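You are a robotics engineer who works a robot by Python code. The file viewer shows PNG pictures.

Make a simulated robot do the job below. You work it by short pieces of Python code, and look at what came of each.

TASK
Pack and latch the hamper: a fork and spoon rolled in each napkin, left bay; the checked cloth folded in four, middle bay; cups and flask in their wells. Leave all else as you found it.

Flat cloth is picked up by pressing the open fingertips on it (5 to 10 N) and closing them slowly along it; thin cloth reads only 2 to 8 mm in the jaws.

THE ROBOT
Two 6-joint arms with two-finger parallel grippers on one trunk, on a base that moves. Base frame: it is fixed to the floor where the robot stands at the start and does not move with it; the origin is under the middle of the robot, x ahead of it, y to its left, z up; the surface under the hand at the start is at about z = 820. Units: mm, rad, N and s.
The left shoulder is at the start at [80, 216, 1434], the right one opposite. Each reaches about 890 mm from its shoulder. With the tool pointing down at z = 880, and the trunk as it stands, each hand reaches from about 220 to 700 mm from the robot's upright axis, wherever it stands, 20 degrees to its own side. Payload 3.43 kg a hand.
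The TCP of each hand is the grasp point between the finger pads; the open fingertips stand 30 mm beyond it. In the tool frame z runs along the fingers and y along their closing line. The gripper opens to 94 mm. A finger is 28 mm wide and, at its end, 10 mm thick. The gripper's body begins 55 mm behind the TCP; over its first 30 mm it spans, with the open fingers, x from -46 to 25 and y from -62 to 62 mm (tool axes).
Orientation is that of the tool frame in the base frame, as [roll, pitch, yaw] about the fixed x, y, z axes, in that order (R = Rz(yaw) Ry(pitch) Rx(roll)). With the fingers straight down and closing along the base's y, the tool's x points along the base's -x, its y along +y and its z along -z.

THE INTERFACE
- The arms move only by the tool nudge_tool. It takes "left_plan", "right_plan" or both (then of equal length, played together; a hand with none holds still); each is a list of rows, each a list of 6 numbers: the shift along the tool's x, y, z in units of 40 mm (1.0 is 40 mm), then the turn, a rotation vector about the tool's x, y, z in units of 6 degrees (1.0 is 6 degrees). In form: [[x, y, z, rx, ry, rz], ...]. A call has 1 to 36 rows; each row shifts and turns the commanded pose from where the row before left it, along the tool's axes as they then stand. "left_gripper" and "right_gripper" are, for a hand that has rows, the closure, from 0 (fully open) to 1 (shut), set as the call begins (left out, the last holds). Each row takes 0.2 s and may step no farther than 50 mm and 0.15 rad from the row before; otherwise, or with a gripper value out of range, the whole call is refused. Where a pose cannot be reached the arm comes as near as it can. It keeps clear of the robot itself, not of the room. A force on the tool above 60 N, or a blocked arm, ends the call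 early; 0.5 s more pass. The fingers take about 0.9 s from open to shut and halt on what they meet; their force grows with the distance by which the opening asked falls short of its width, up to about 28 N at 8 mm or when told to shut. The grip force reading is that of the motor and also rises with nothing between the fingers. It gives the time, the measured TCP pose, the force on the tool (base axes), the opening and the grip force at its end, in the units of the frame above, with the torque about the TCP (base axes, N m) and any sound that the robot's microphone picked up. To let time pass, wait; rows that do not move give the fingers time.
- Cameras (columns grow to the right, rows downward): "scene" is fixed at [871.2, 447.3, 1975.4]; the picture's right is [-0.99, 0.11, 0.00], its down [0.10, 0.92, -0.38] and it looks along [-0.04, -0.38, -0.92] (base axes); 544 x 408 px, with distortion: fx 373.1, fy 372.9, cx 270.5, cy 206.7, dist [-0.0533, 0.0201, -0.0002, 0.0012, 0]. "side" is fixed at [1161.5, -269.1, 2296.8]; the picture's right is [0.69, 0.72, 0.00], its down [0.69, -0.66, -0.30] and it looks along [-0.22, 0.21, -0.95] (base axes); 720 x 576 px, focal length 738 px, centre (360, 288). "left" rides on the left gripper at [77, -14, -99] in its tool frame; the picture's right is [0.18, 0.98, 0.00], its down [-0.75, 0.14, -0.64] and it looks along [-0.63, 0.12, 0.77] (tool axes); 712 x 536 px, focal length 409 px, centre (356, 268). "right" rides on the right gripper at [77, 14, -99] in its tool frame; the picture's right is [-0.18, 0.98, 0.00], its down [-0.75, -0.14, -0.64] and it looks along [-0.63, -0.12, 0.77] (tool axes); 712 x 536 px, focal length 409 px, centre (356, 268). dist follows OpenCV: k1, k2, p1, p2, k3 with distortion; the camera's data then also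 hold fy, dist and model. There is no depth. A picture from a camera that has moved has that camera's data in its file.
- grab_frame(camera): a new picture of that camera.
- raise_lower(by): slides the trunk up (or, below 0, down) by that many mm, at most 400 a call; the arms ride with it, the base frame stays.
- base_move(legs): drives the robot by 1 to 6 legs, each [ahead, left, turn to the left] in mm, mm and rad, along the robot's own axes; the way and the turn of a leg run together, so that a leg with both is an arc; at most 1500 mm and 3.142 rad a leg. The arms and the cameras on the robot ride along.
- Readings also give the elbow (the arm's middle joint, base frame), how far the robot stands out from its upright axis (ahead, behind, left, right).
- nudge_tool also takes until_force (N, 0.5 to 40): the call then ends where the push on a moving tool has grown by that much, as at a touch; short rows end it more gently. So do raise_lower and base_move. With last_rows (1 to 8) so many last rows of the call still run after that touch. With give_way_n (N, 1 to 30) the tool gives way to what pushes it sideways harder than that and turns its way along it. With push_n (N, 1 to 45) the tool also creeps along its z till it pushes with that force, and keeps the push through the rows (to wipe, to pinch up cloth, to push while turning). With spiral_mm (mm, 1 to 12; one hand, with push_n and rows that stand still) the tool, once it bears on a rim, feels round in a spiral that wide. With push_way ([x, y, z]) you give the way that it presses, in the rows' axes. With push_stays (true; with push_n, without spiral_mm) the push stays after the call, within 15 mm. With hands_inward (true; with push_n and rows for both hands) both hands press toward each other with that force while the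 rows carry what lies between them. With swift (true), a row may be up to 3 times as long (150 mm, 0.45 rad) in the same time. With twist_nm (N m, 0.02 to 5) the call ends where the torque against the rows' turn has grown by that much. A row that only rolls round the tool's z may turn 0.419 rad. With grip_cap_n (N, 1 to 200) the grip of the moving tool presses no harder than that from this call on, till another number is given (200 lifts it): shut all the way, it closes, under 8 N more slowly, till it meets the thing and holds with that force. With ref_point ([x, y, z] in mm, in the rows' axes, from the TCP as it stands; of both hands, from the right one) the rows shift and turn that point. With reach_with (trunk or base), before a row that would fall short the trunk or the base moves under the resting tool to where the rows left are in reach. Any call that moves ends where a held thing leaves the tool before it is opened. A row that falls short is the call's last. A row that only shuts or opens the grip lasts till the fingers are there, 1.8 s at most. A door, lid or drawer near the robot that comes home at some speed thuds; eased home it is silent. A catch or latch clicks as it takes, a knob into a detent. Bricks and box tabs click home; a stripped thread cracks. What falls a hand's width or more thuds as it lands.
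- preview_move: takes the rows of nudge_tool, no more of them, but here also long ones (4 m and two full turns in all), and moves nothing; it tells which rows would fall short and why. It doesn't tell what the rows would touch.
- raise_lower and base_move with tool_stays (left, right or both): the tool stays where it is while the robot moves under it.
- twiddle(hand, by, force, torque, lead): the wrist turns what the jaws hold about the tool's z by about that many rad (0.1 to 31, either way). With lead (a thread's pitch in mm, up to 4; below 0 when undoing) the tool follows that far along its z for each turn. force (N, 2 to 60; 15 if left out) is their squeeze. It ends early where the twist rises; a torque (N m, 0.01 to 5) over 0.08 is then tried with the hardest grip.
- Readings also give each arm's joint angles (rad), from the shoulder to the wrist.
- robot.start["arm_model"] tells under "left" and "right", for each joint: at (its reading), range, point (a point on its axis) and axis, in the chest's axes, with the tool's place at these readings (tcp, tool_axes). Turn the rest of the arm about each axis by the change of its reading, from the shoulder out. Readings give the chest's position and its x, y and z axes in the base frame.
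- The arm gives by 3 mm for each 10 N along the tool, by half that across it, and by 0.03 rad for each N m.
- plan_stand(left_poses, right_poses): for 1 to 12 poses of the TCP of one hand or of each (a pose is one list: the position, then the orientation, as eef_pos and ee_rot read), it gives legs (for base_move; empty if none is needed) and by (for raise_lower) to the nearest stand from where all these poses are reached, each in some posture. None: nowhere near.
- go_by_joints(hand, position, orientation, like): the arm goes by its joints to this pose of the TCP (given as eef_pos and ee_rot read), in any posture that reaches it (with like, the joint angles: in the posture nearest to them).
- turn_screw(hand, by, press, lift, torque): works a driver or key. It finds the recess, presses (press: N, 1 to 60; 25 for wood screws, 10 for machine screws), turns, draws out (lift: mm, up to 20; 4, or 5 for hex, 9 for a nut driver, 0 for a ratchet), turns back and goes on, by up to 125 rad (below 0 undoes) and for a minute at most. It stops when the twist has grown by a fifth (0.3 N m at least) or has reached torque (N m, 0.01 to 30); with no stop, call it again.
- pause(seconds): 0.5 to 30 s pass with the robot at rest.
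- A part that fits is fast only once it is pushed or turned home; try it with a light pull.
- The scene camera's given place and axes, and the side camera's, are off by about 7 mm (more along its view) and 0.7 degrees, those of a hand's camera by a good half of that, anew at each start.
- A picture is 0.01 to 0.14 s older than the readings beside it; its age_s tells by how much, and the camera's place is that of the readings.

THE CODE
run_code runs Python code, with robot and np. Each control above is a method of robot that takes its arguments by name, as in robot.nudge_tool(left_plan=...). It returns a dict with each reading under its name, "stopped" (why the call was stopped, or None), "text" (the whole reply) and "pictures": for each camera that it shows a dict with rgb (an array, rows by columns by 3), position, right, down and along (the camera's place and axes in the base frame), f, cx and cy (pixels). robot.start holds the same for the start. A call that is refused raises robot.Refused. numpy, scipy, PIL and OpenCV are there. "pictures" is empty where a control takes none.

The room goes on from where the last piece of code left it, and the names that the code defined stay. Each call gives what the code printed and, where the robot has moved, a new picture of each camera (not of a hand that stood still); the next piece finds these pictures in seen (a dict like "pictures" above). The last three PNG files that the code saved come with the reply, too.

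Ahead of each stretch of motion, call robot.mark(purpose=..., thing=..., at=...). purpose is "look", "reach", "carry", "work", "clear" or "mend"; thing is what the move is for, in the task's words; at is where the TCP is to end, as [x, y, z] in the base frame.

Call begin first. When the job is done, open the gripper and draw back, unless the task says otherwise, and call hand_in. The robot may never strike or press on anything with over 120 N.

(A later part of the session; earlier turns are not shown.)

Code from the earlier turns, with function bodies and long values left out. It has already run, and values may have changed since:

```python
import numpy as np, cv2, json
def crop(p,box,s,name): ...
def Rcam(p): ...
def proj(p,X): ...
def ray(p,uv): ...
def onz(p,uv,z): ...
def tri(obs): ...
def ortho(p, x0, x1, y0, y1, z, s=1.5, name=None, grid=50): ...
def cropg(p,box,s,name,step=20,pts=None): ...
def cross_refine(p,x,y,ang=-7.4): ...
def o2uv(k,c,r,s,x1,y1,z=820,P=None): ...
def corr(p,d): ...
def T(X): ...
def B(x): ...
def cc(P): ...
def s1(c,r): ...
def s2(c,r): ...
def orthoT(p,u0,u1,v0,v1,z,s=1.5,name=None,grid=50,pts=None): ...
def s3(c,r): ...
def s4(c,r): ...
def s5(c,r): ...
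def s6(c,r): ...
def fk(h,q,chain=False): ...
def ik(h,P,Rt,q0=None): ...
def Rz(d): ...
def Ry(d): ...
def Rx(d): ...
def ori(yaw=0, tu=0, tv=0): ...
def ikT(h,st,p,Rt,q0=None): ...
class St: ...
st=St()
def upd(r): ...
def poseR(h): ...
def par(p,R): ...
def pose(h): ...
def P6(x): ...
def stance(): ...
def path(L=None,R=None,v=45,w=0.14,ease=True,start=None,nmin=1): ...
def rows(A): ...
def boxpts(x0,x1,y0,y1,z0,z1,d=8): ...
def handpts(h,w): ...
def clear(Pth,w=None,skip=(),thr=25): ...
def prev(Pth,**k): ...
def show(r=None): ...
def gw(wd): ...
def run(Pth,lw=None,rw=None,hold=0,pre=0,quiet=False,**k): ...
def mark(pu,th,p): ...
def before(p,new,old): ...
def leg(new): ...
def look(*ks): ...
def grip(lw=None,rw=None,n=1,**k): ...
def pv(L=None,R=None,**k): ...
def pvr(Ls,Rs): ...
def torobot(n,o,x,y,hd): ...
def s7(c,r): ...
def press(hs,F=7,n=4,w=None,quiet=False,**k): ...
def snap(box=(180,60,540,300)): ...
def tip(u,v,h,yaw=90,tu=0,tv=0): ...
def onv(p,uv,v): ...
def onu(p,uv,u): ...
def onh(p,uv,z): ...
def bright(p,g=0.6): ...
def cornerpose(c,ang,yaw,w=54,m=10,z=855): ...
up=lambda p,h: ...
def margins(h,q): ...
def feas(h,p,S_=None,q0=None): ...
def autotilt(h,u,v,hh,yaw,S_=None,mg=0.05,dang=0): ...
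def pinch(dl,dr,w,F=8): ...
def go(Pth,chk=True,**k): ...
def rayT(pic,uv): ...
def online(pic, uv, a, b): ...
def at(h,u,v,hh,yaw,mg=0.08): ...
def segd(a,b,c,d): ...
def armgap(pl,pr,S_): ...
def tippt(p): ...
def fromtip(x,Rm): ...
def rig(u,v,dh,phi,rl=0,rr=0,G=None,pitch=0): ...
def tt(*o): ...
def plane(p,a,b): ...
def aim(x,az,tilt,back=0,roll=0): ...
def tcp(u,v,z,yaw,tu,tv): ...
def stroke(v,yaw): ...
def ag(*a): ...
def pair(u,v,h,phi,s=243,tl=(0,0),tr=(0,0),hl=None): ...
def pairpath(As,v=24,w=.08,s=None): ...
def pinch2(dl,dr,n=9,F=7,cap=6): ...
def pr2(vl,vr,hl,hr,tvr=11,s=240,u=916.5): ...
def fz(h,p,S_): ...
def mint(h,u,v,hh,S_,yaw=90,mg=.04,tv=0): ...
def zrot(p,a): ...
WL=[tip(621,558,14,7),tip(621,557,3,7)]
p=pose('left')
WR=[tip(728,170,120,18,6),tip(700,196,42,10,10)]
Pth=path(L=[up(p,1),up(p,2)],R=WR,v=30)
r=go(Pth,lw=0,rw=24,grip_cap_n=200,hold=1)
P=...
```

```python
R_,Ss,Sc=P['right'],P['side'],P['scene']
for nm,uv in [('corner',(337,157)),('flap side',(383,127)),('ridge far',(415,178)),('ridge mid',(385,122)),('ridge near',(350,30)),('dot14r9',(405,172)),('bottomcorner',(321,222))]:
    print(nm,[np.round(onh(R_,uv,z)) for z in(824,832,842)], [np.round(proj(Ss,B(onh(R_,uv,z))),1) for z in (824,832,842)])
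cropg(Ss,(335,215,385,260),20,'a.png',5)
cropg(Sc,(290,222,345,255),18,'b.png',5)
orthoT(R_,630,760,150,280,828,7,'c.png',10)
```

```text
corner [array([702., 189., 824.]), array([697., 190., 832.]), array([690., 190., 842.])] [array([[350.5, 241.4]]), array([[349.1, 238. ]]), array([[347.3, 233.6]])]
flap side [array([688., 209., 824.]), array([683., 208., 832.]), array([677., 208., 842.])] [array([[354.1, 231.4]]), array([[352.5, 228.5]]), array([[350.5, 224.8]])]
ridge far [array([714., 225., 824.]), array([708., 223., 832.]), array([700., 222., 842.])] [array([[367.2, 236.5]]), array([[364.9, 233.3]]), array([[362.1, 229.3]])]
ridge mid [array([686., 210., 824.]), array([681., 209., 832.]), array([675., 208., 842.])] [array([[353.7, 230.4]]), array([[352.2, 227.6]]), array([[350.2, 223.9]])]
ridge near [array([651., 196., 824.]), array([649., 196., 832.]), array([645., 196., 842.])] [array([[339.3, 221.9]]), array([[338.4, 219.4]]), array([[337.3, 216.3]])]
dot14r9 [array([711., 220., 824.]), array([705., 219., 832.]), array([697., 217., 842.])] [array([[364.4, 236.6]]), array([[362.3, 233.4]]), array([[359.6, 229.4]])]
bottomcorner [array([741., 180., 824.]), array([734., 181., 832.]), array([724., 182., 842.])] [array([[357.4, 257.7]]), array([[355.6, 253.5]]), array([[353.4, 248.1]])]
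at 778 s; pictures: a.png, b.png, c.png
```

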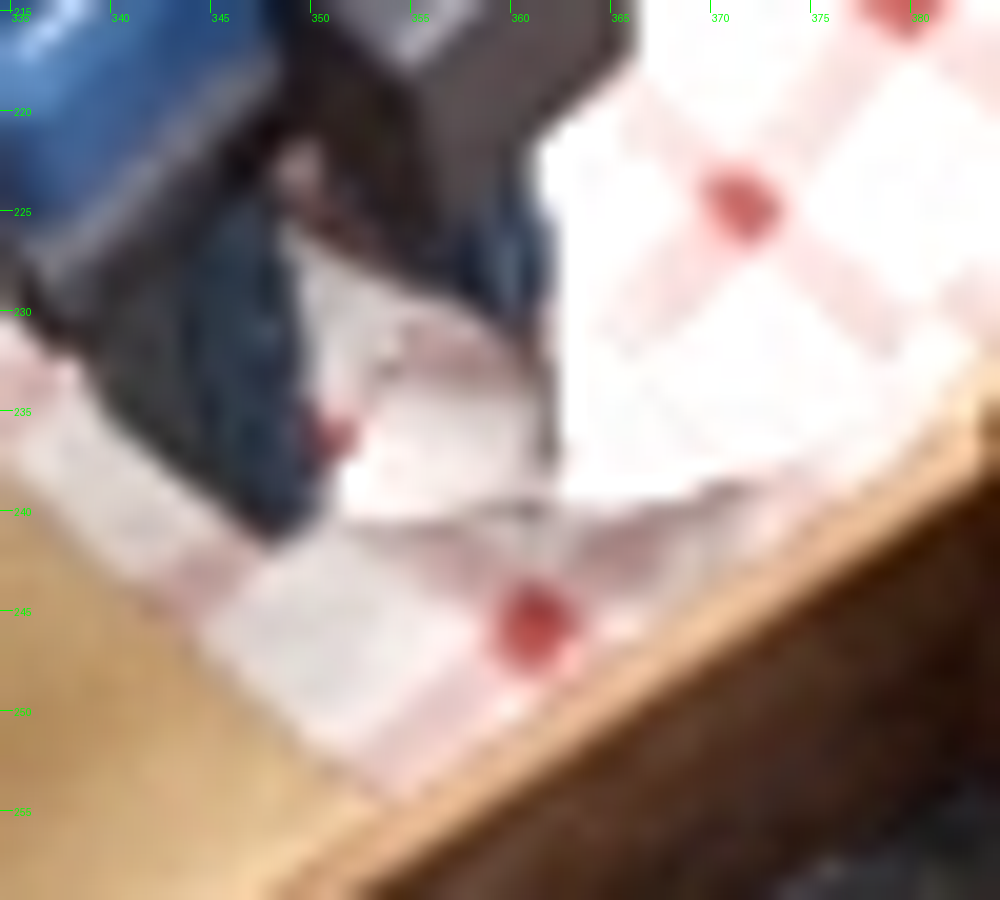

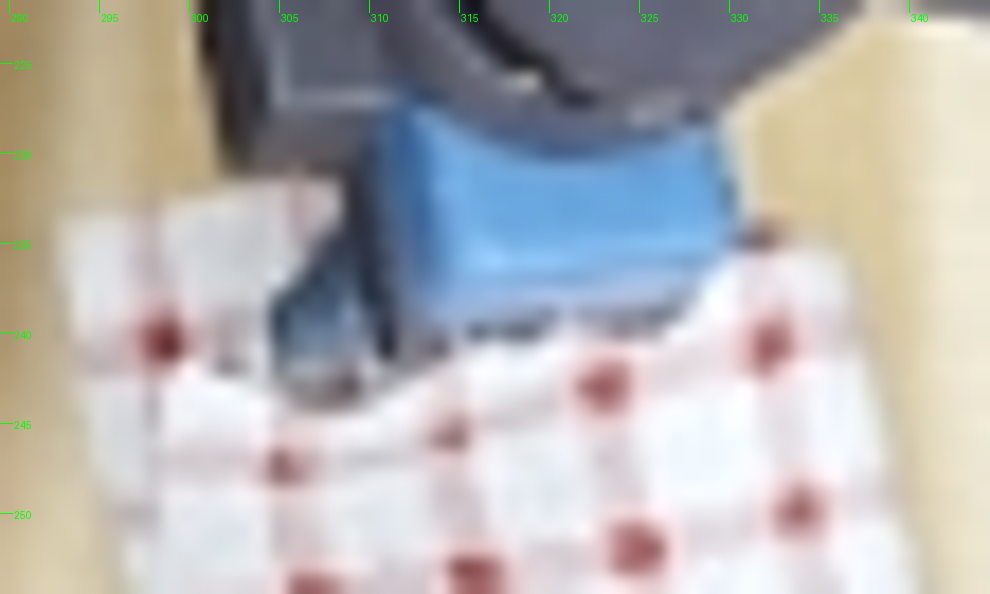

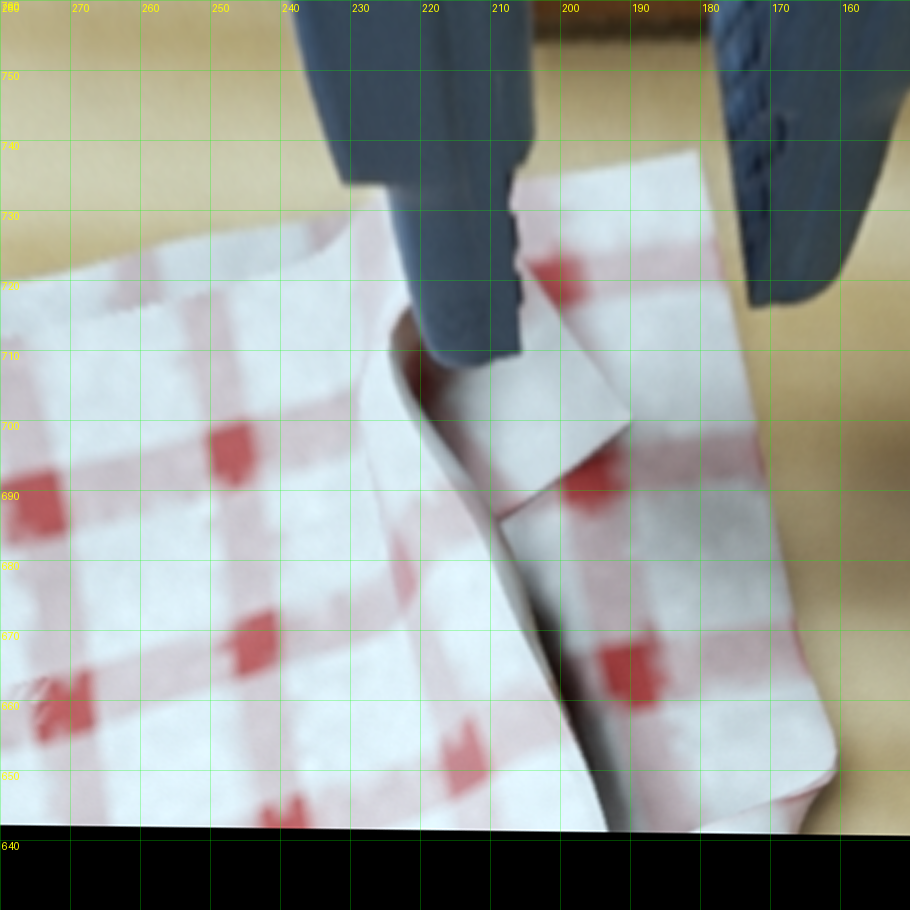

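```python
W1=[tip(708,198,22,15,12),tip(710,199,5,16,13)]
Pth=path(R=W1,v=12); print(clear(Pth,w={'right':0},skip=('table',)))
print(clear(path(R=[tip(716,172,2,16,14)],start={'right':W1[-1]}),w={'right':0},skip=('table',)))
mark('work','checked cloth, smooth the corner',tip(716,172,2,16,14))
r=go(Pth,rw=0,hold=1)
if r:
    P=look(); cropg(P['right'],(200,20,500,280),3.5,'a.png',20)
```

```text
{('right', 'body', 'hamN'): (17, 5)}
{('right', 'body', 'hamN'): (13, 1)}
left [622.5 541.1 852.    7.3   0.1  -0.1] w 3.2 g 28.4 F [-0.6 -1.2  4.6] q [ 0.25 -0.2   1.62  0.   -1.42 -0.33]
right [702.9 199.  855.2  15.9  12.9  -0.2] w 0.0 g 21.6 F [0.7 1.6 0.8] q [-0.6  -0.19  1.6  -0.17 -1.26  0.56]
stance [ 342.2  194.9   12.  1504. ] stopped None []
at 779 s; pictures: scene, right, side, a.png
```

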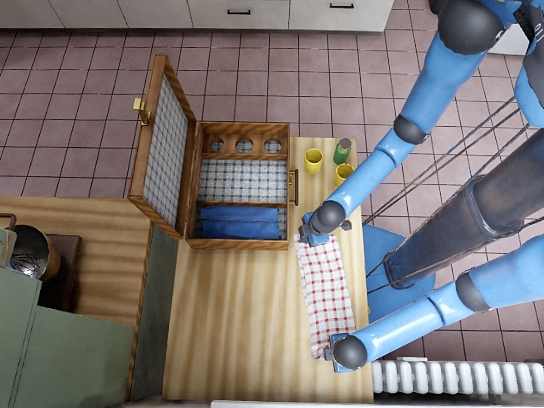

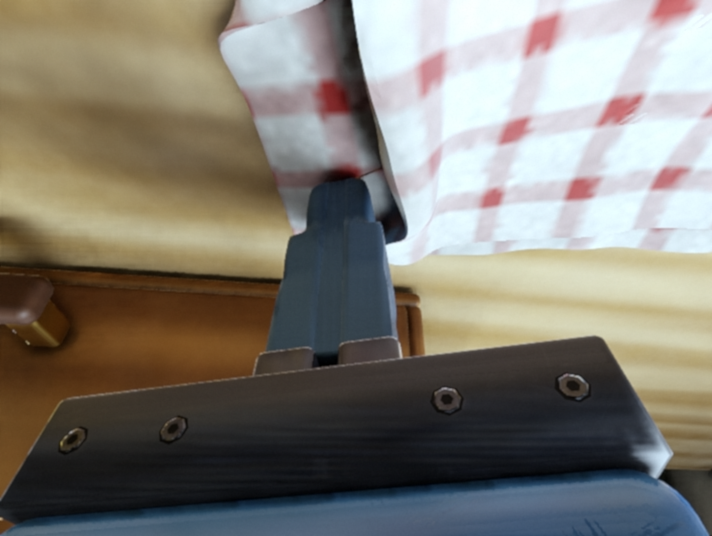

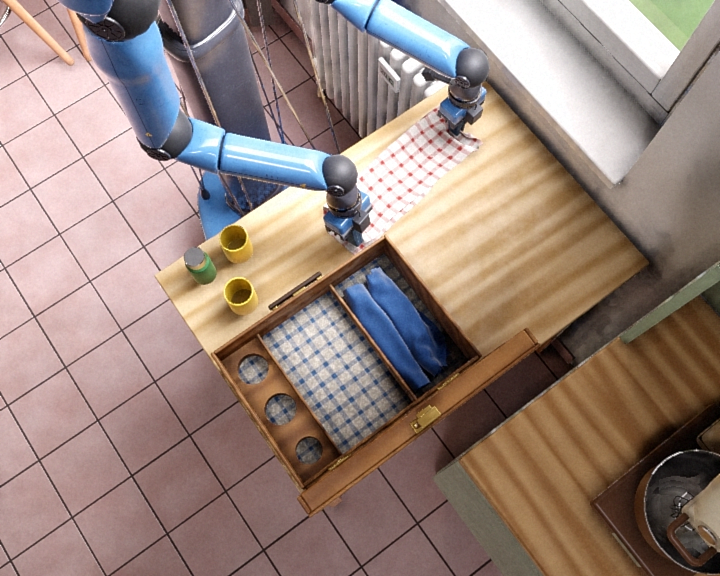

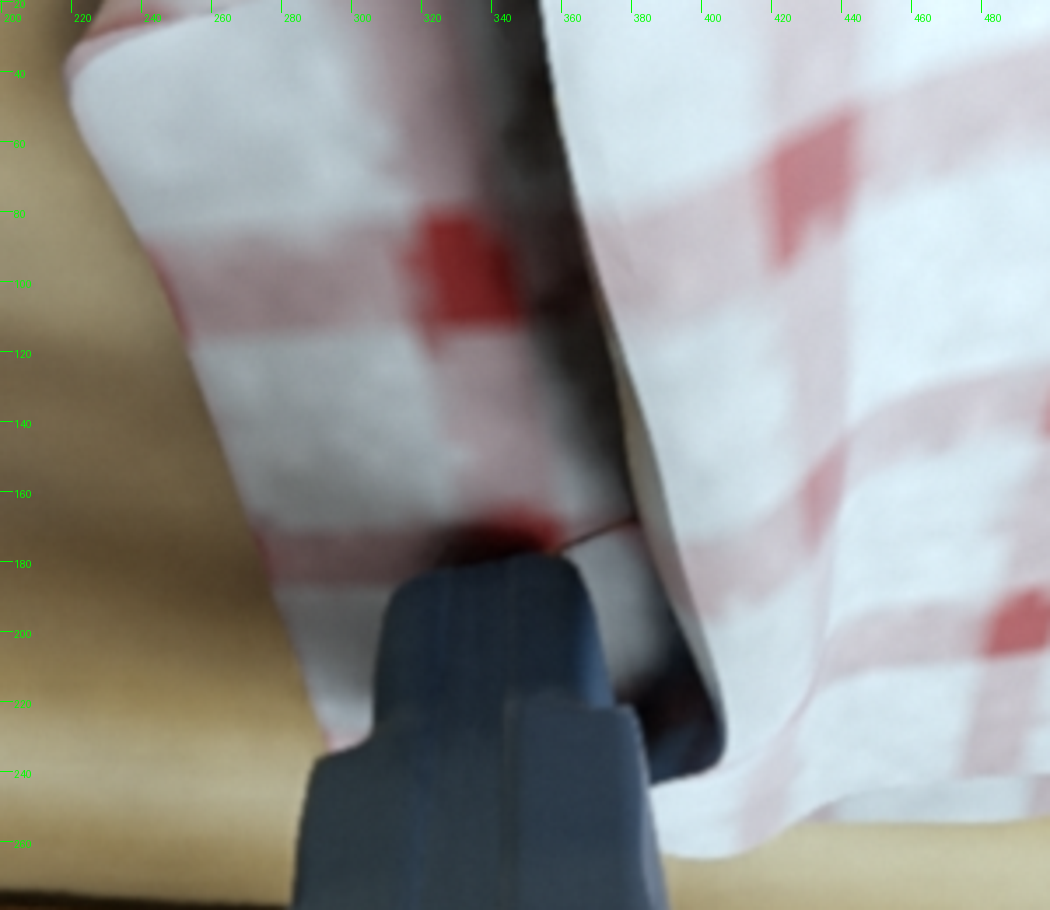

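```python
p=pose('right')
A=np.array([p,p+P6((0.5,0,-1.5)),p+P6((1,0,-2.5))]+[p+P6((1+6*i/6,-27*i/6,-2.5)) for i in range(1,7)])
r=run({'right':A},push_n=4,hold=1)
P=look(); cropg(P['right'],(150,0,560,300),2.8,'a.png',20); cropg(P['side'],(310,180,410,280),9,'b.png')
```

```text
left [622.4 541.1 852.1   7.3   0.1  -0.2] w 3.2 g 27.8 F [-0.2 -1.7  4.4] q [ 0.25 -0.2   1.62  0.   -1.42 -0.33]
right [710.4 172.9 854.5  15.9  13.1   0.1] w 0.0 g 21.9 F [-0.6  5.6  5.6] q [-0.5  -0.22  1.63 -0.16 -1.24  0.47]
stance [ 341.9  195.2   12.  1504. ] stopped None []
at 782 s; pictures: scene, right, side, a.png, b.png
```

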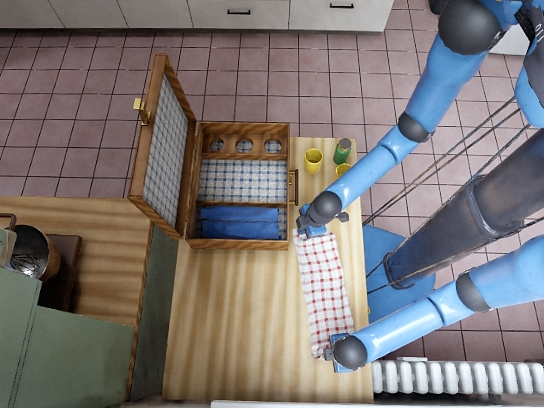

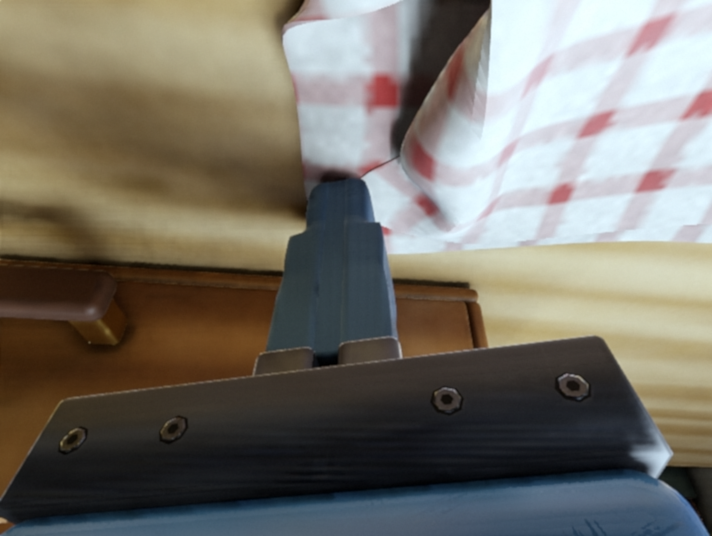

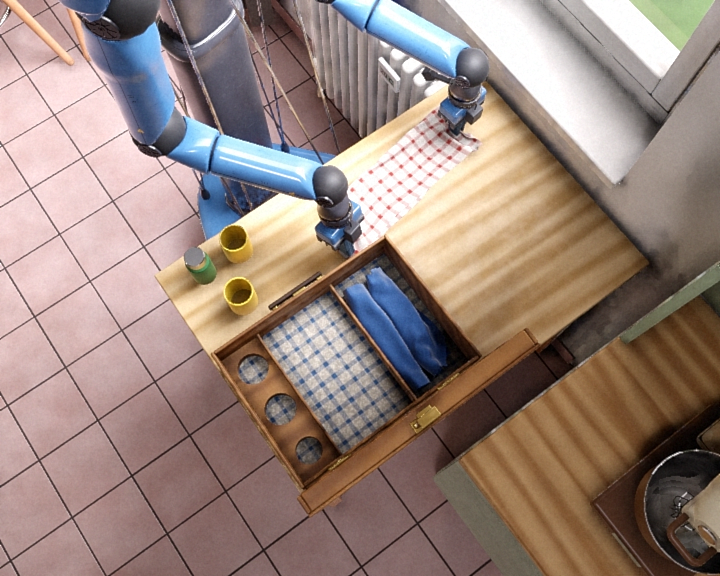

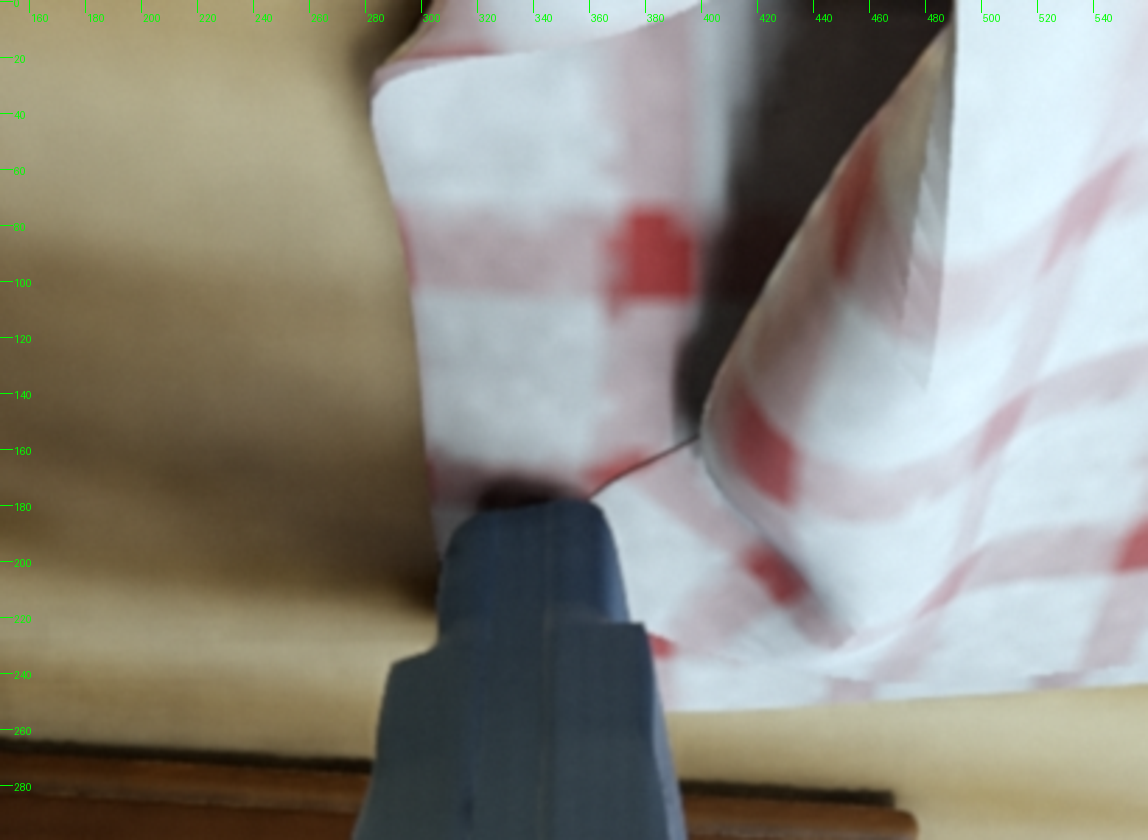

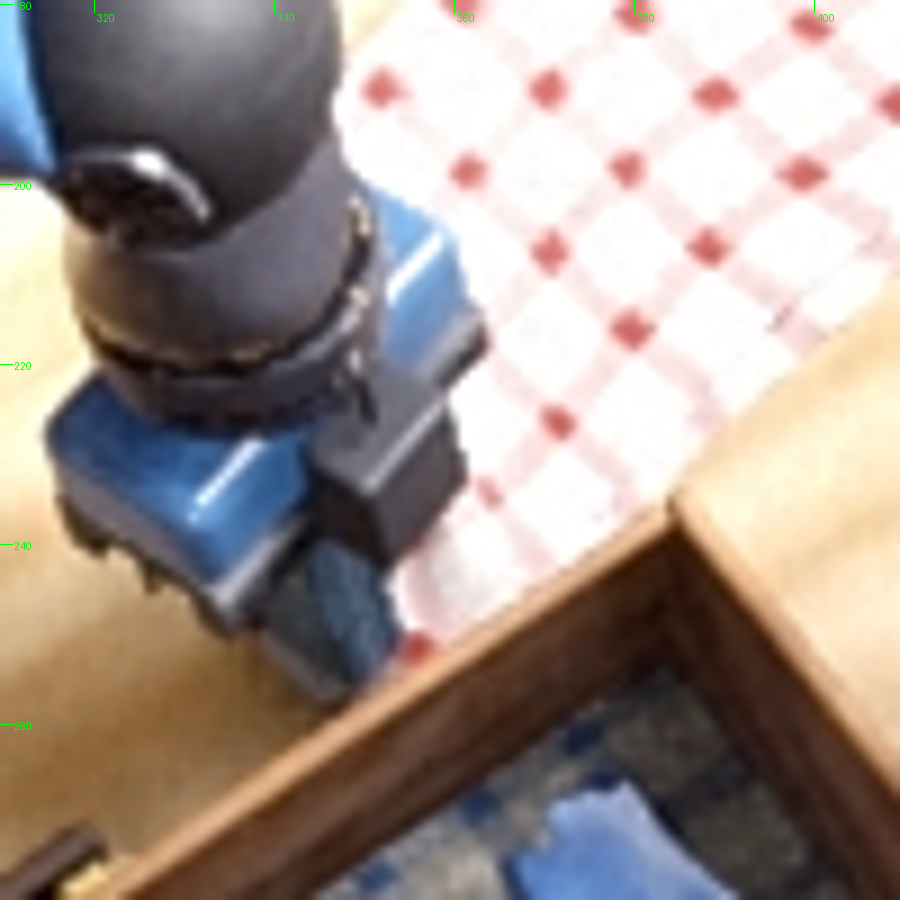

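```python
WR=[tip(718,171,22,16,13),tip(712,140,80,14,9),tip(716,70,128,12,2),tip(716,0,135,10,0)]
Pth=path(R=WR,v=35); prev(Pth,w={'right':50},skip=('table',))
mark('clear','checked cloth, corner',WR[-1])
r=go(Pth,hold=0)
if r:
    P=look(); orthoT(P['scene'],520,780,130,640,826,2.4,'b.png',20); cropg(P['side'],(310,180,410,280),9,'a.png')
```

```text
rows 9 | every row is in reach
clear {('right', 'finger', 'hamN'): (21, 1), ('right', 'body', 'hamN'): (10, 0)}
left [622.5 541.1 852.    7.3   0.1  -0.1] w 3.2 g 28.0 F [-0.5 -1.4  4.8] q [ 0.25 -0.2   1.62  0.   -1.42 -0.33]
right [716.1  -0.8 985.   10.1   0.3  -0.2] w 0.0 g 21.9 F [-1.   4.   0.9] q [ 0.21 -0.28  2.11 -0.   -1.82 -0.18]
stance [ 342.1  195.    12.  1504. ] stopped None []
at 787 s; pictures: scene, right, side, b.png, a.png
```

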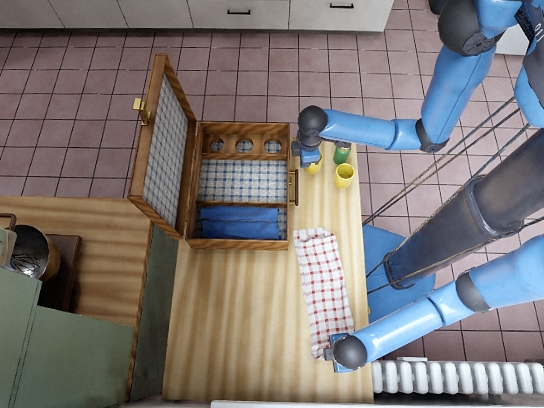

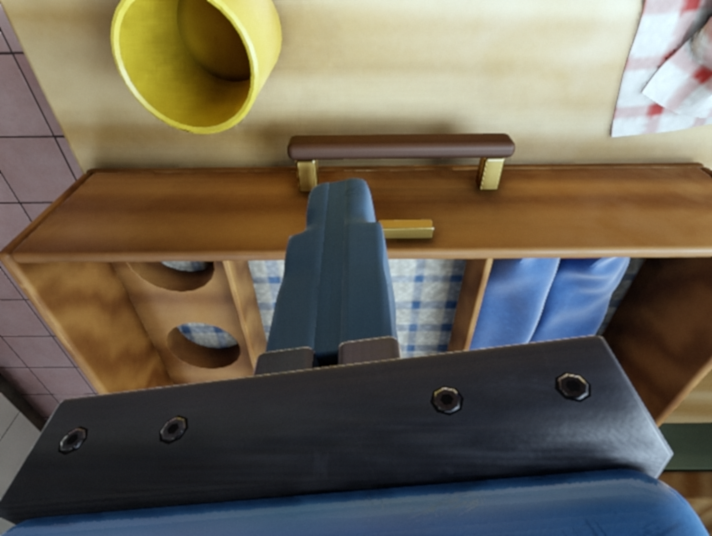

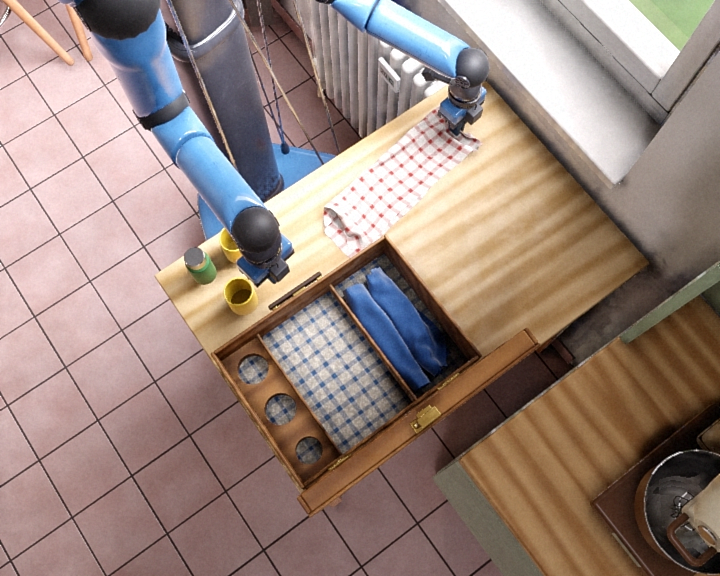

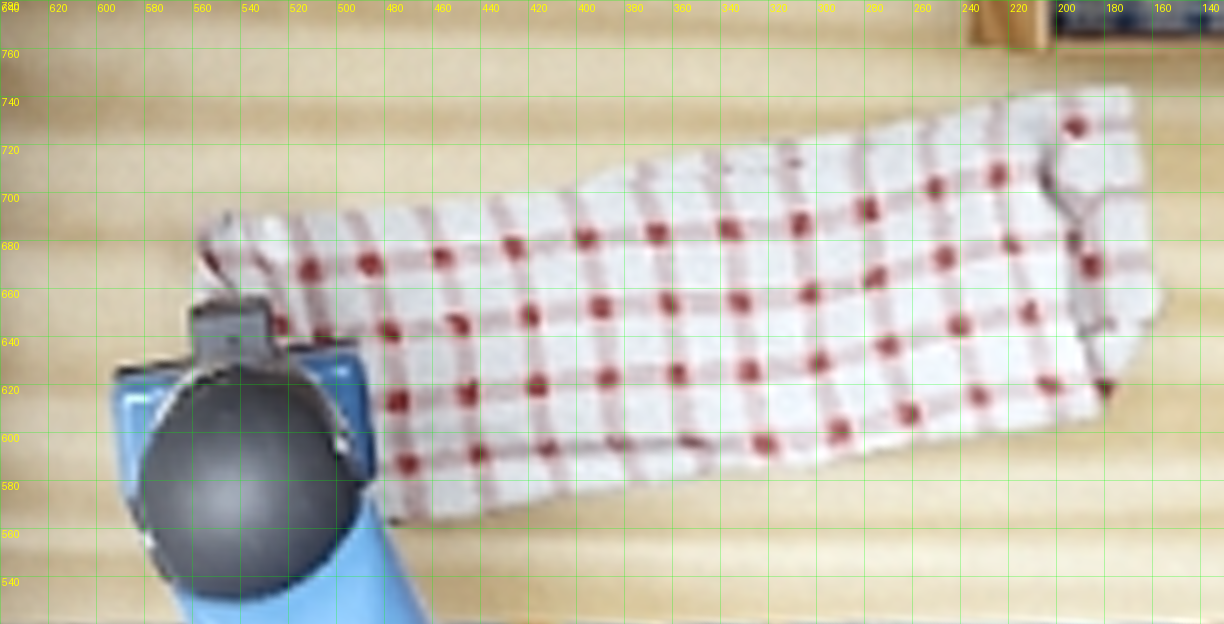

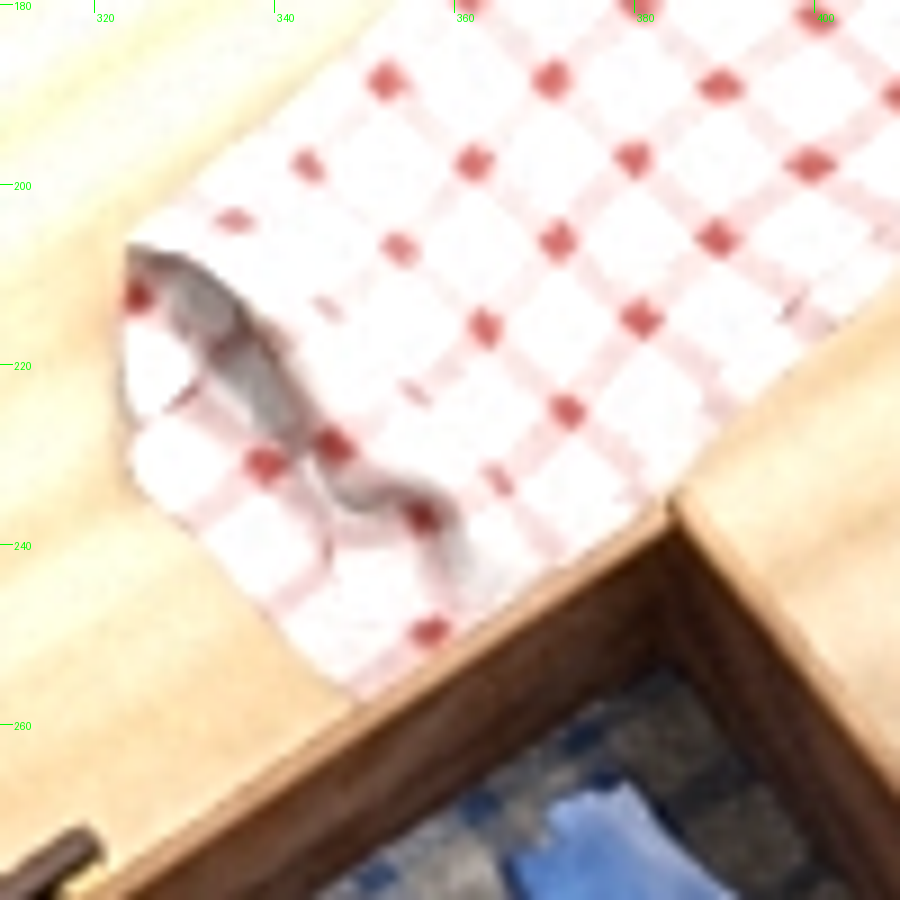

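```python
S_=stance()
WL=[tip(626,512,34,7),tip(635,448,96,8),tip(645,372,160,9),tip(654,300,112,10),tip(662,240,58,12)]
Pth=path(L=WL,v=20); prev(Pth,skip=('table','radiator'))
print([ag(a,pose('right'),S_)[0] for a in Pth['left'][::3]], ag(tip(669,188,10,13),pose('right'),S_))
mark('work','checked cloth, second fold',tip(668,191,10,13))
r=go(Pth,hold=1)
if r:
    P=look(); orthoT(P['scene'],540,780,120,480,828,3,'b.png',20); cropg(P['side'],(300,110,470,280),6,'a.png')
```

```text
rows 22 | every row is in reach
clear {}
[410.0, 411.0, 419.0, 422.0, 384.0, 332.0, 289.0, 251.0] (194.0, 0.0, 0.0, 0.57, 0.19, 0.21, 0.9)
left [660.5 240.1 907.9  11.6  -0.3  -0.1] w 3.2 g 28.0 F [-0.4  0.3  1.8] q [-0.78 -0.05  1.65  0.   -1.6   0.77]
right [716.5  -0.5 984.8  10.1   0.3  -0.2] w 0.0 g 22.5 F [-1.   4.   0.8] q [ 0.21 -0.28  2.11 -0.   -1.82 -0.18]
stance [ 342.5  195.    12.  1504. ] stopped None []
at 796 s; pictures: scene, left, side, b.png, a.png
```

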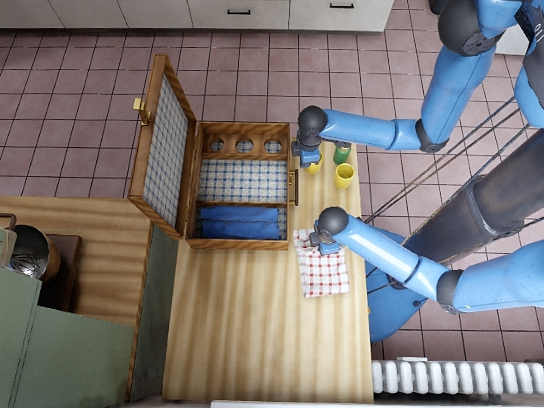

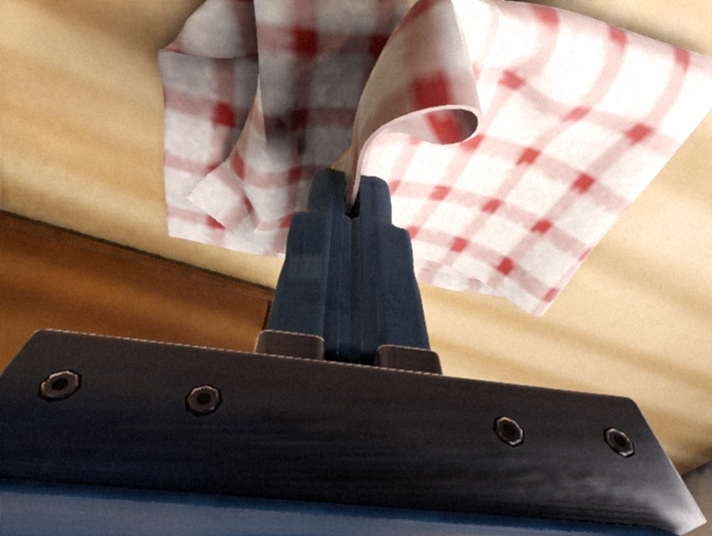

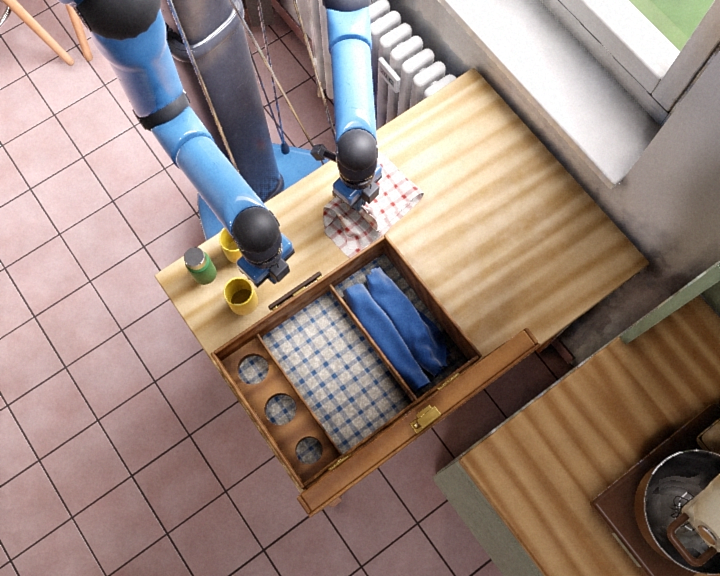

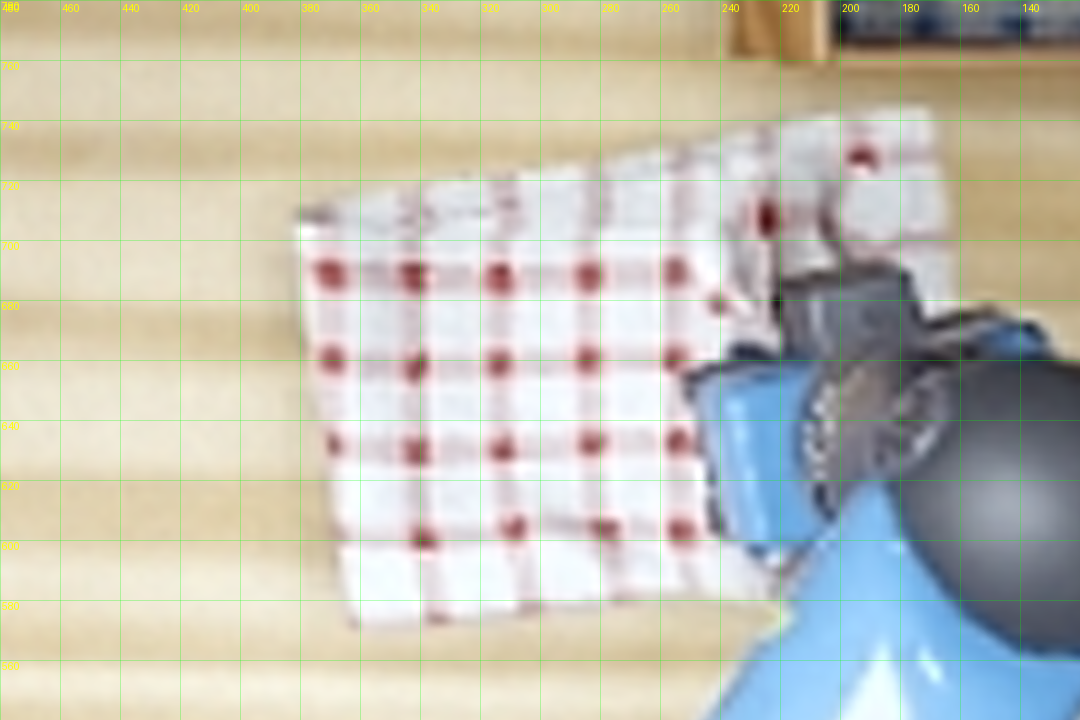

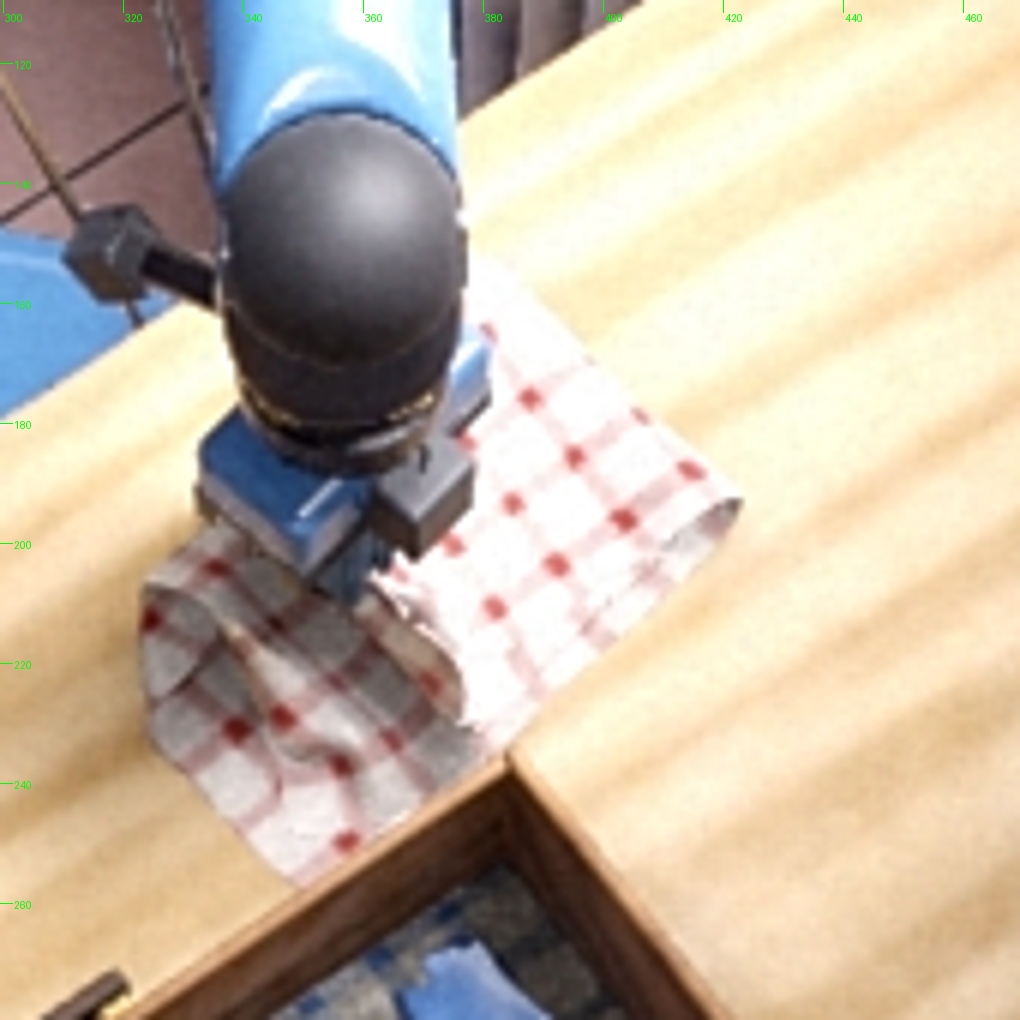

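```python
WL=[tip(672,214,37,13),tip(679,189,20,13)]
Pth=path(L=WL,v=9); prev(Pth,skip=('table','radiator'))
r=go(Pth,hold=1)
if r:
    P=look(); orthoT(P['scene'],540,780,120,480,828,3,'b.png',20); cropg(P['side'],(300,110,470,280),6,'a.png')
```

```text
rows 9 | every row is in reach
clear {}
left [679.8 189.  871.   13.   -0.    0. ] w 3.2 g 27.8 F [-0.2 -0.5  1.8] q [-0.86  0.09  1.37  0.   -1.46  0.88]
right [716.5  -0.6 984.7  10.1   0.3  -0.2] w 0.0 g 21.5 F [-1.1  4.   0.8] q [ 0.21 -0.28  2.11 -0.   -1.82 -0.18]
stance [ 342.6  195.    12.  1504. ] stopped None []
at 798 s; pictures: scene, left, side, b.png, a.png
```

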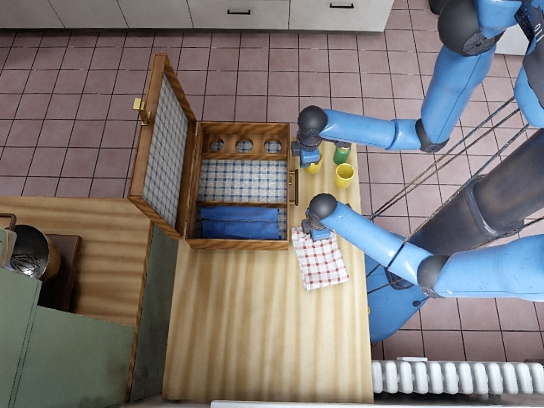

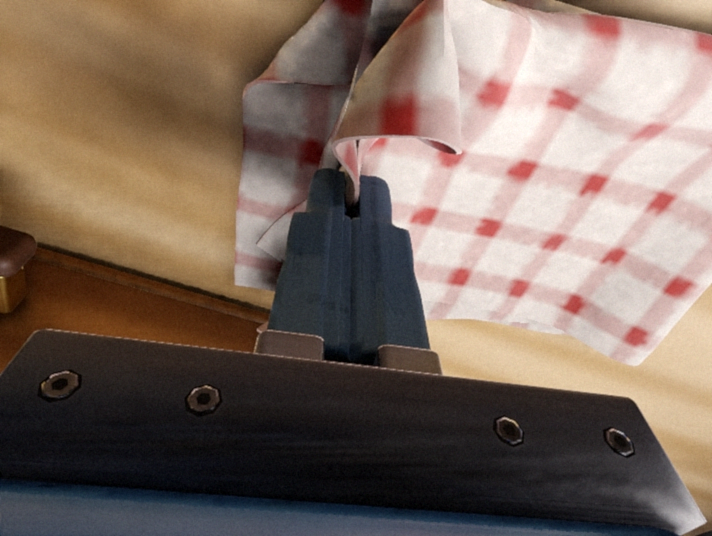

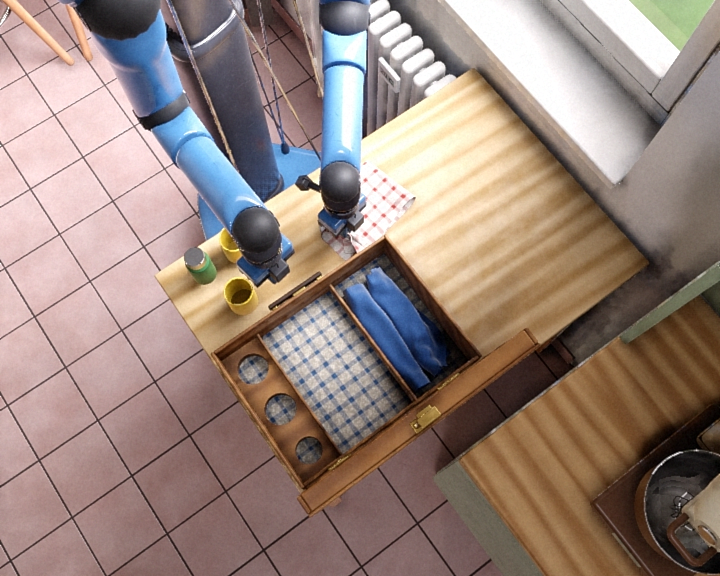

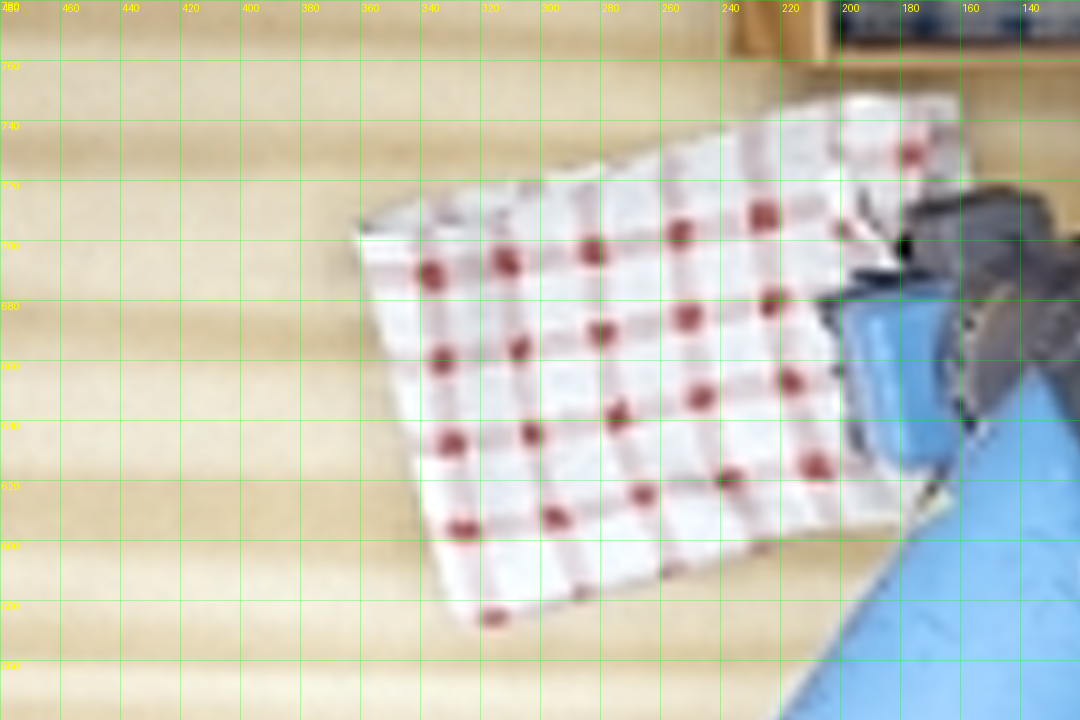

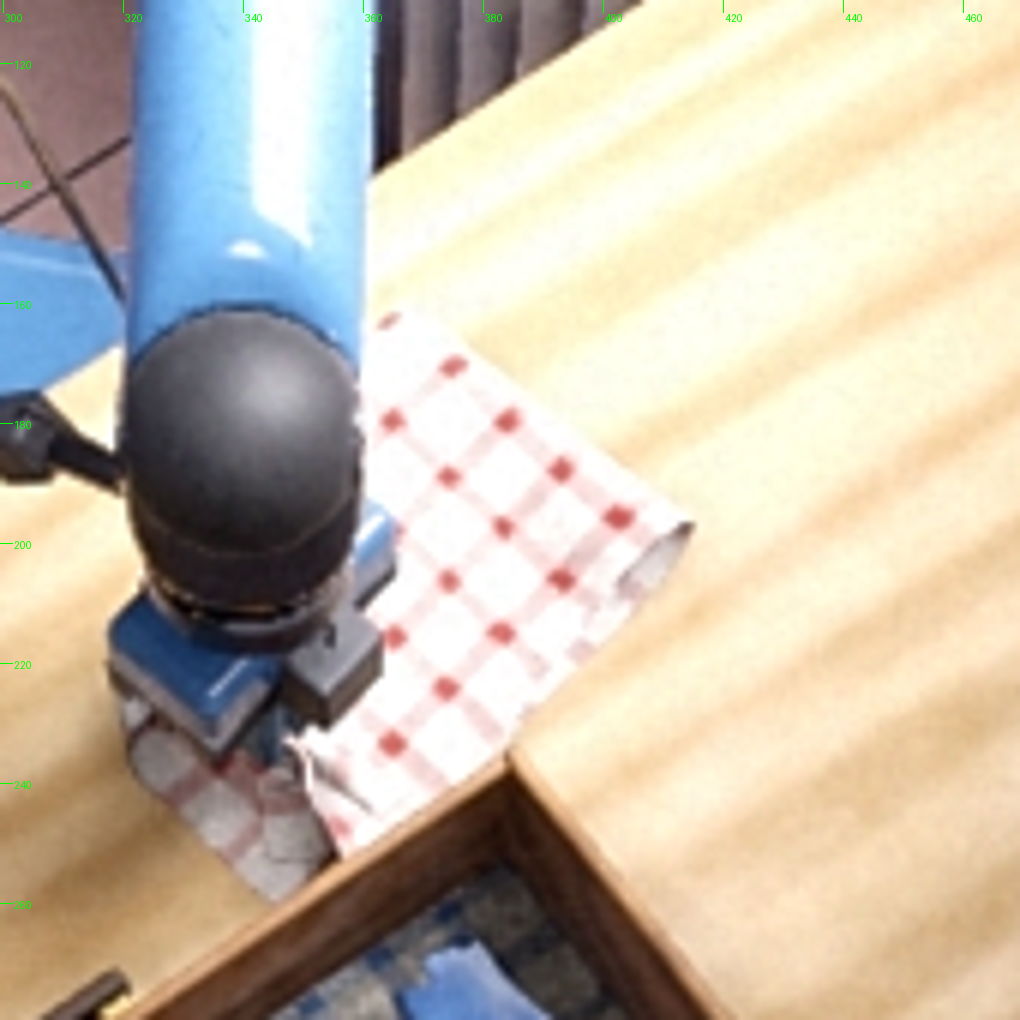

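```python
cropg(P['left'],(200,0,520,330),3.2,'a.png',20)
orthoT(P['left'],610,770,120,300,826,6,'b.png',10)
look('right'); cropg(st.pics['right'],(480,0,712,220),4,'c.png',20)
S_=stance()
for v in (170,160,150,140):
    p=tip(683+(189-v)*.23,v,14,13); print(v,ag(p,pose('right'),S_),np.round(feas('left',p,S_)[0],2))
```

```text
170 (173.0, 0.0, 0.0, 0.58, 0.19, 0.21, 0.91) [-0.89  0.15  0.    1.27  0.   -1.43  0.91]
160 (162.0, 0.0, 0.0, 0.59, 0.19, 0.21, 0.92) [-0.91  0.18  0.    1.24  0.   -1.42  0.92]
150 (152.0, 0.0, 0.0, 0.6, 0.19, 0.21, 0.94) [-0.92  0.2   0.    1.21  0.   -1.41  0.94]
140 (142.0, 0.0, 0.0, 0.61, 0.19, 0.21, 0.95) [-0.93  0.23  0.    1.17  0.   -1.4   0.95]
at 798 s; pictures: a.png, b.png, c.png
```

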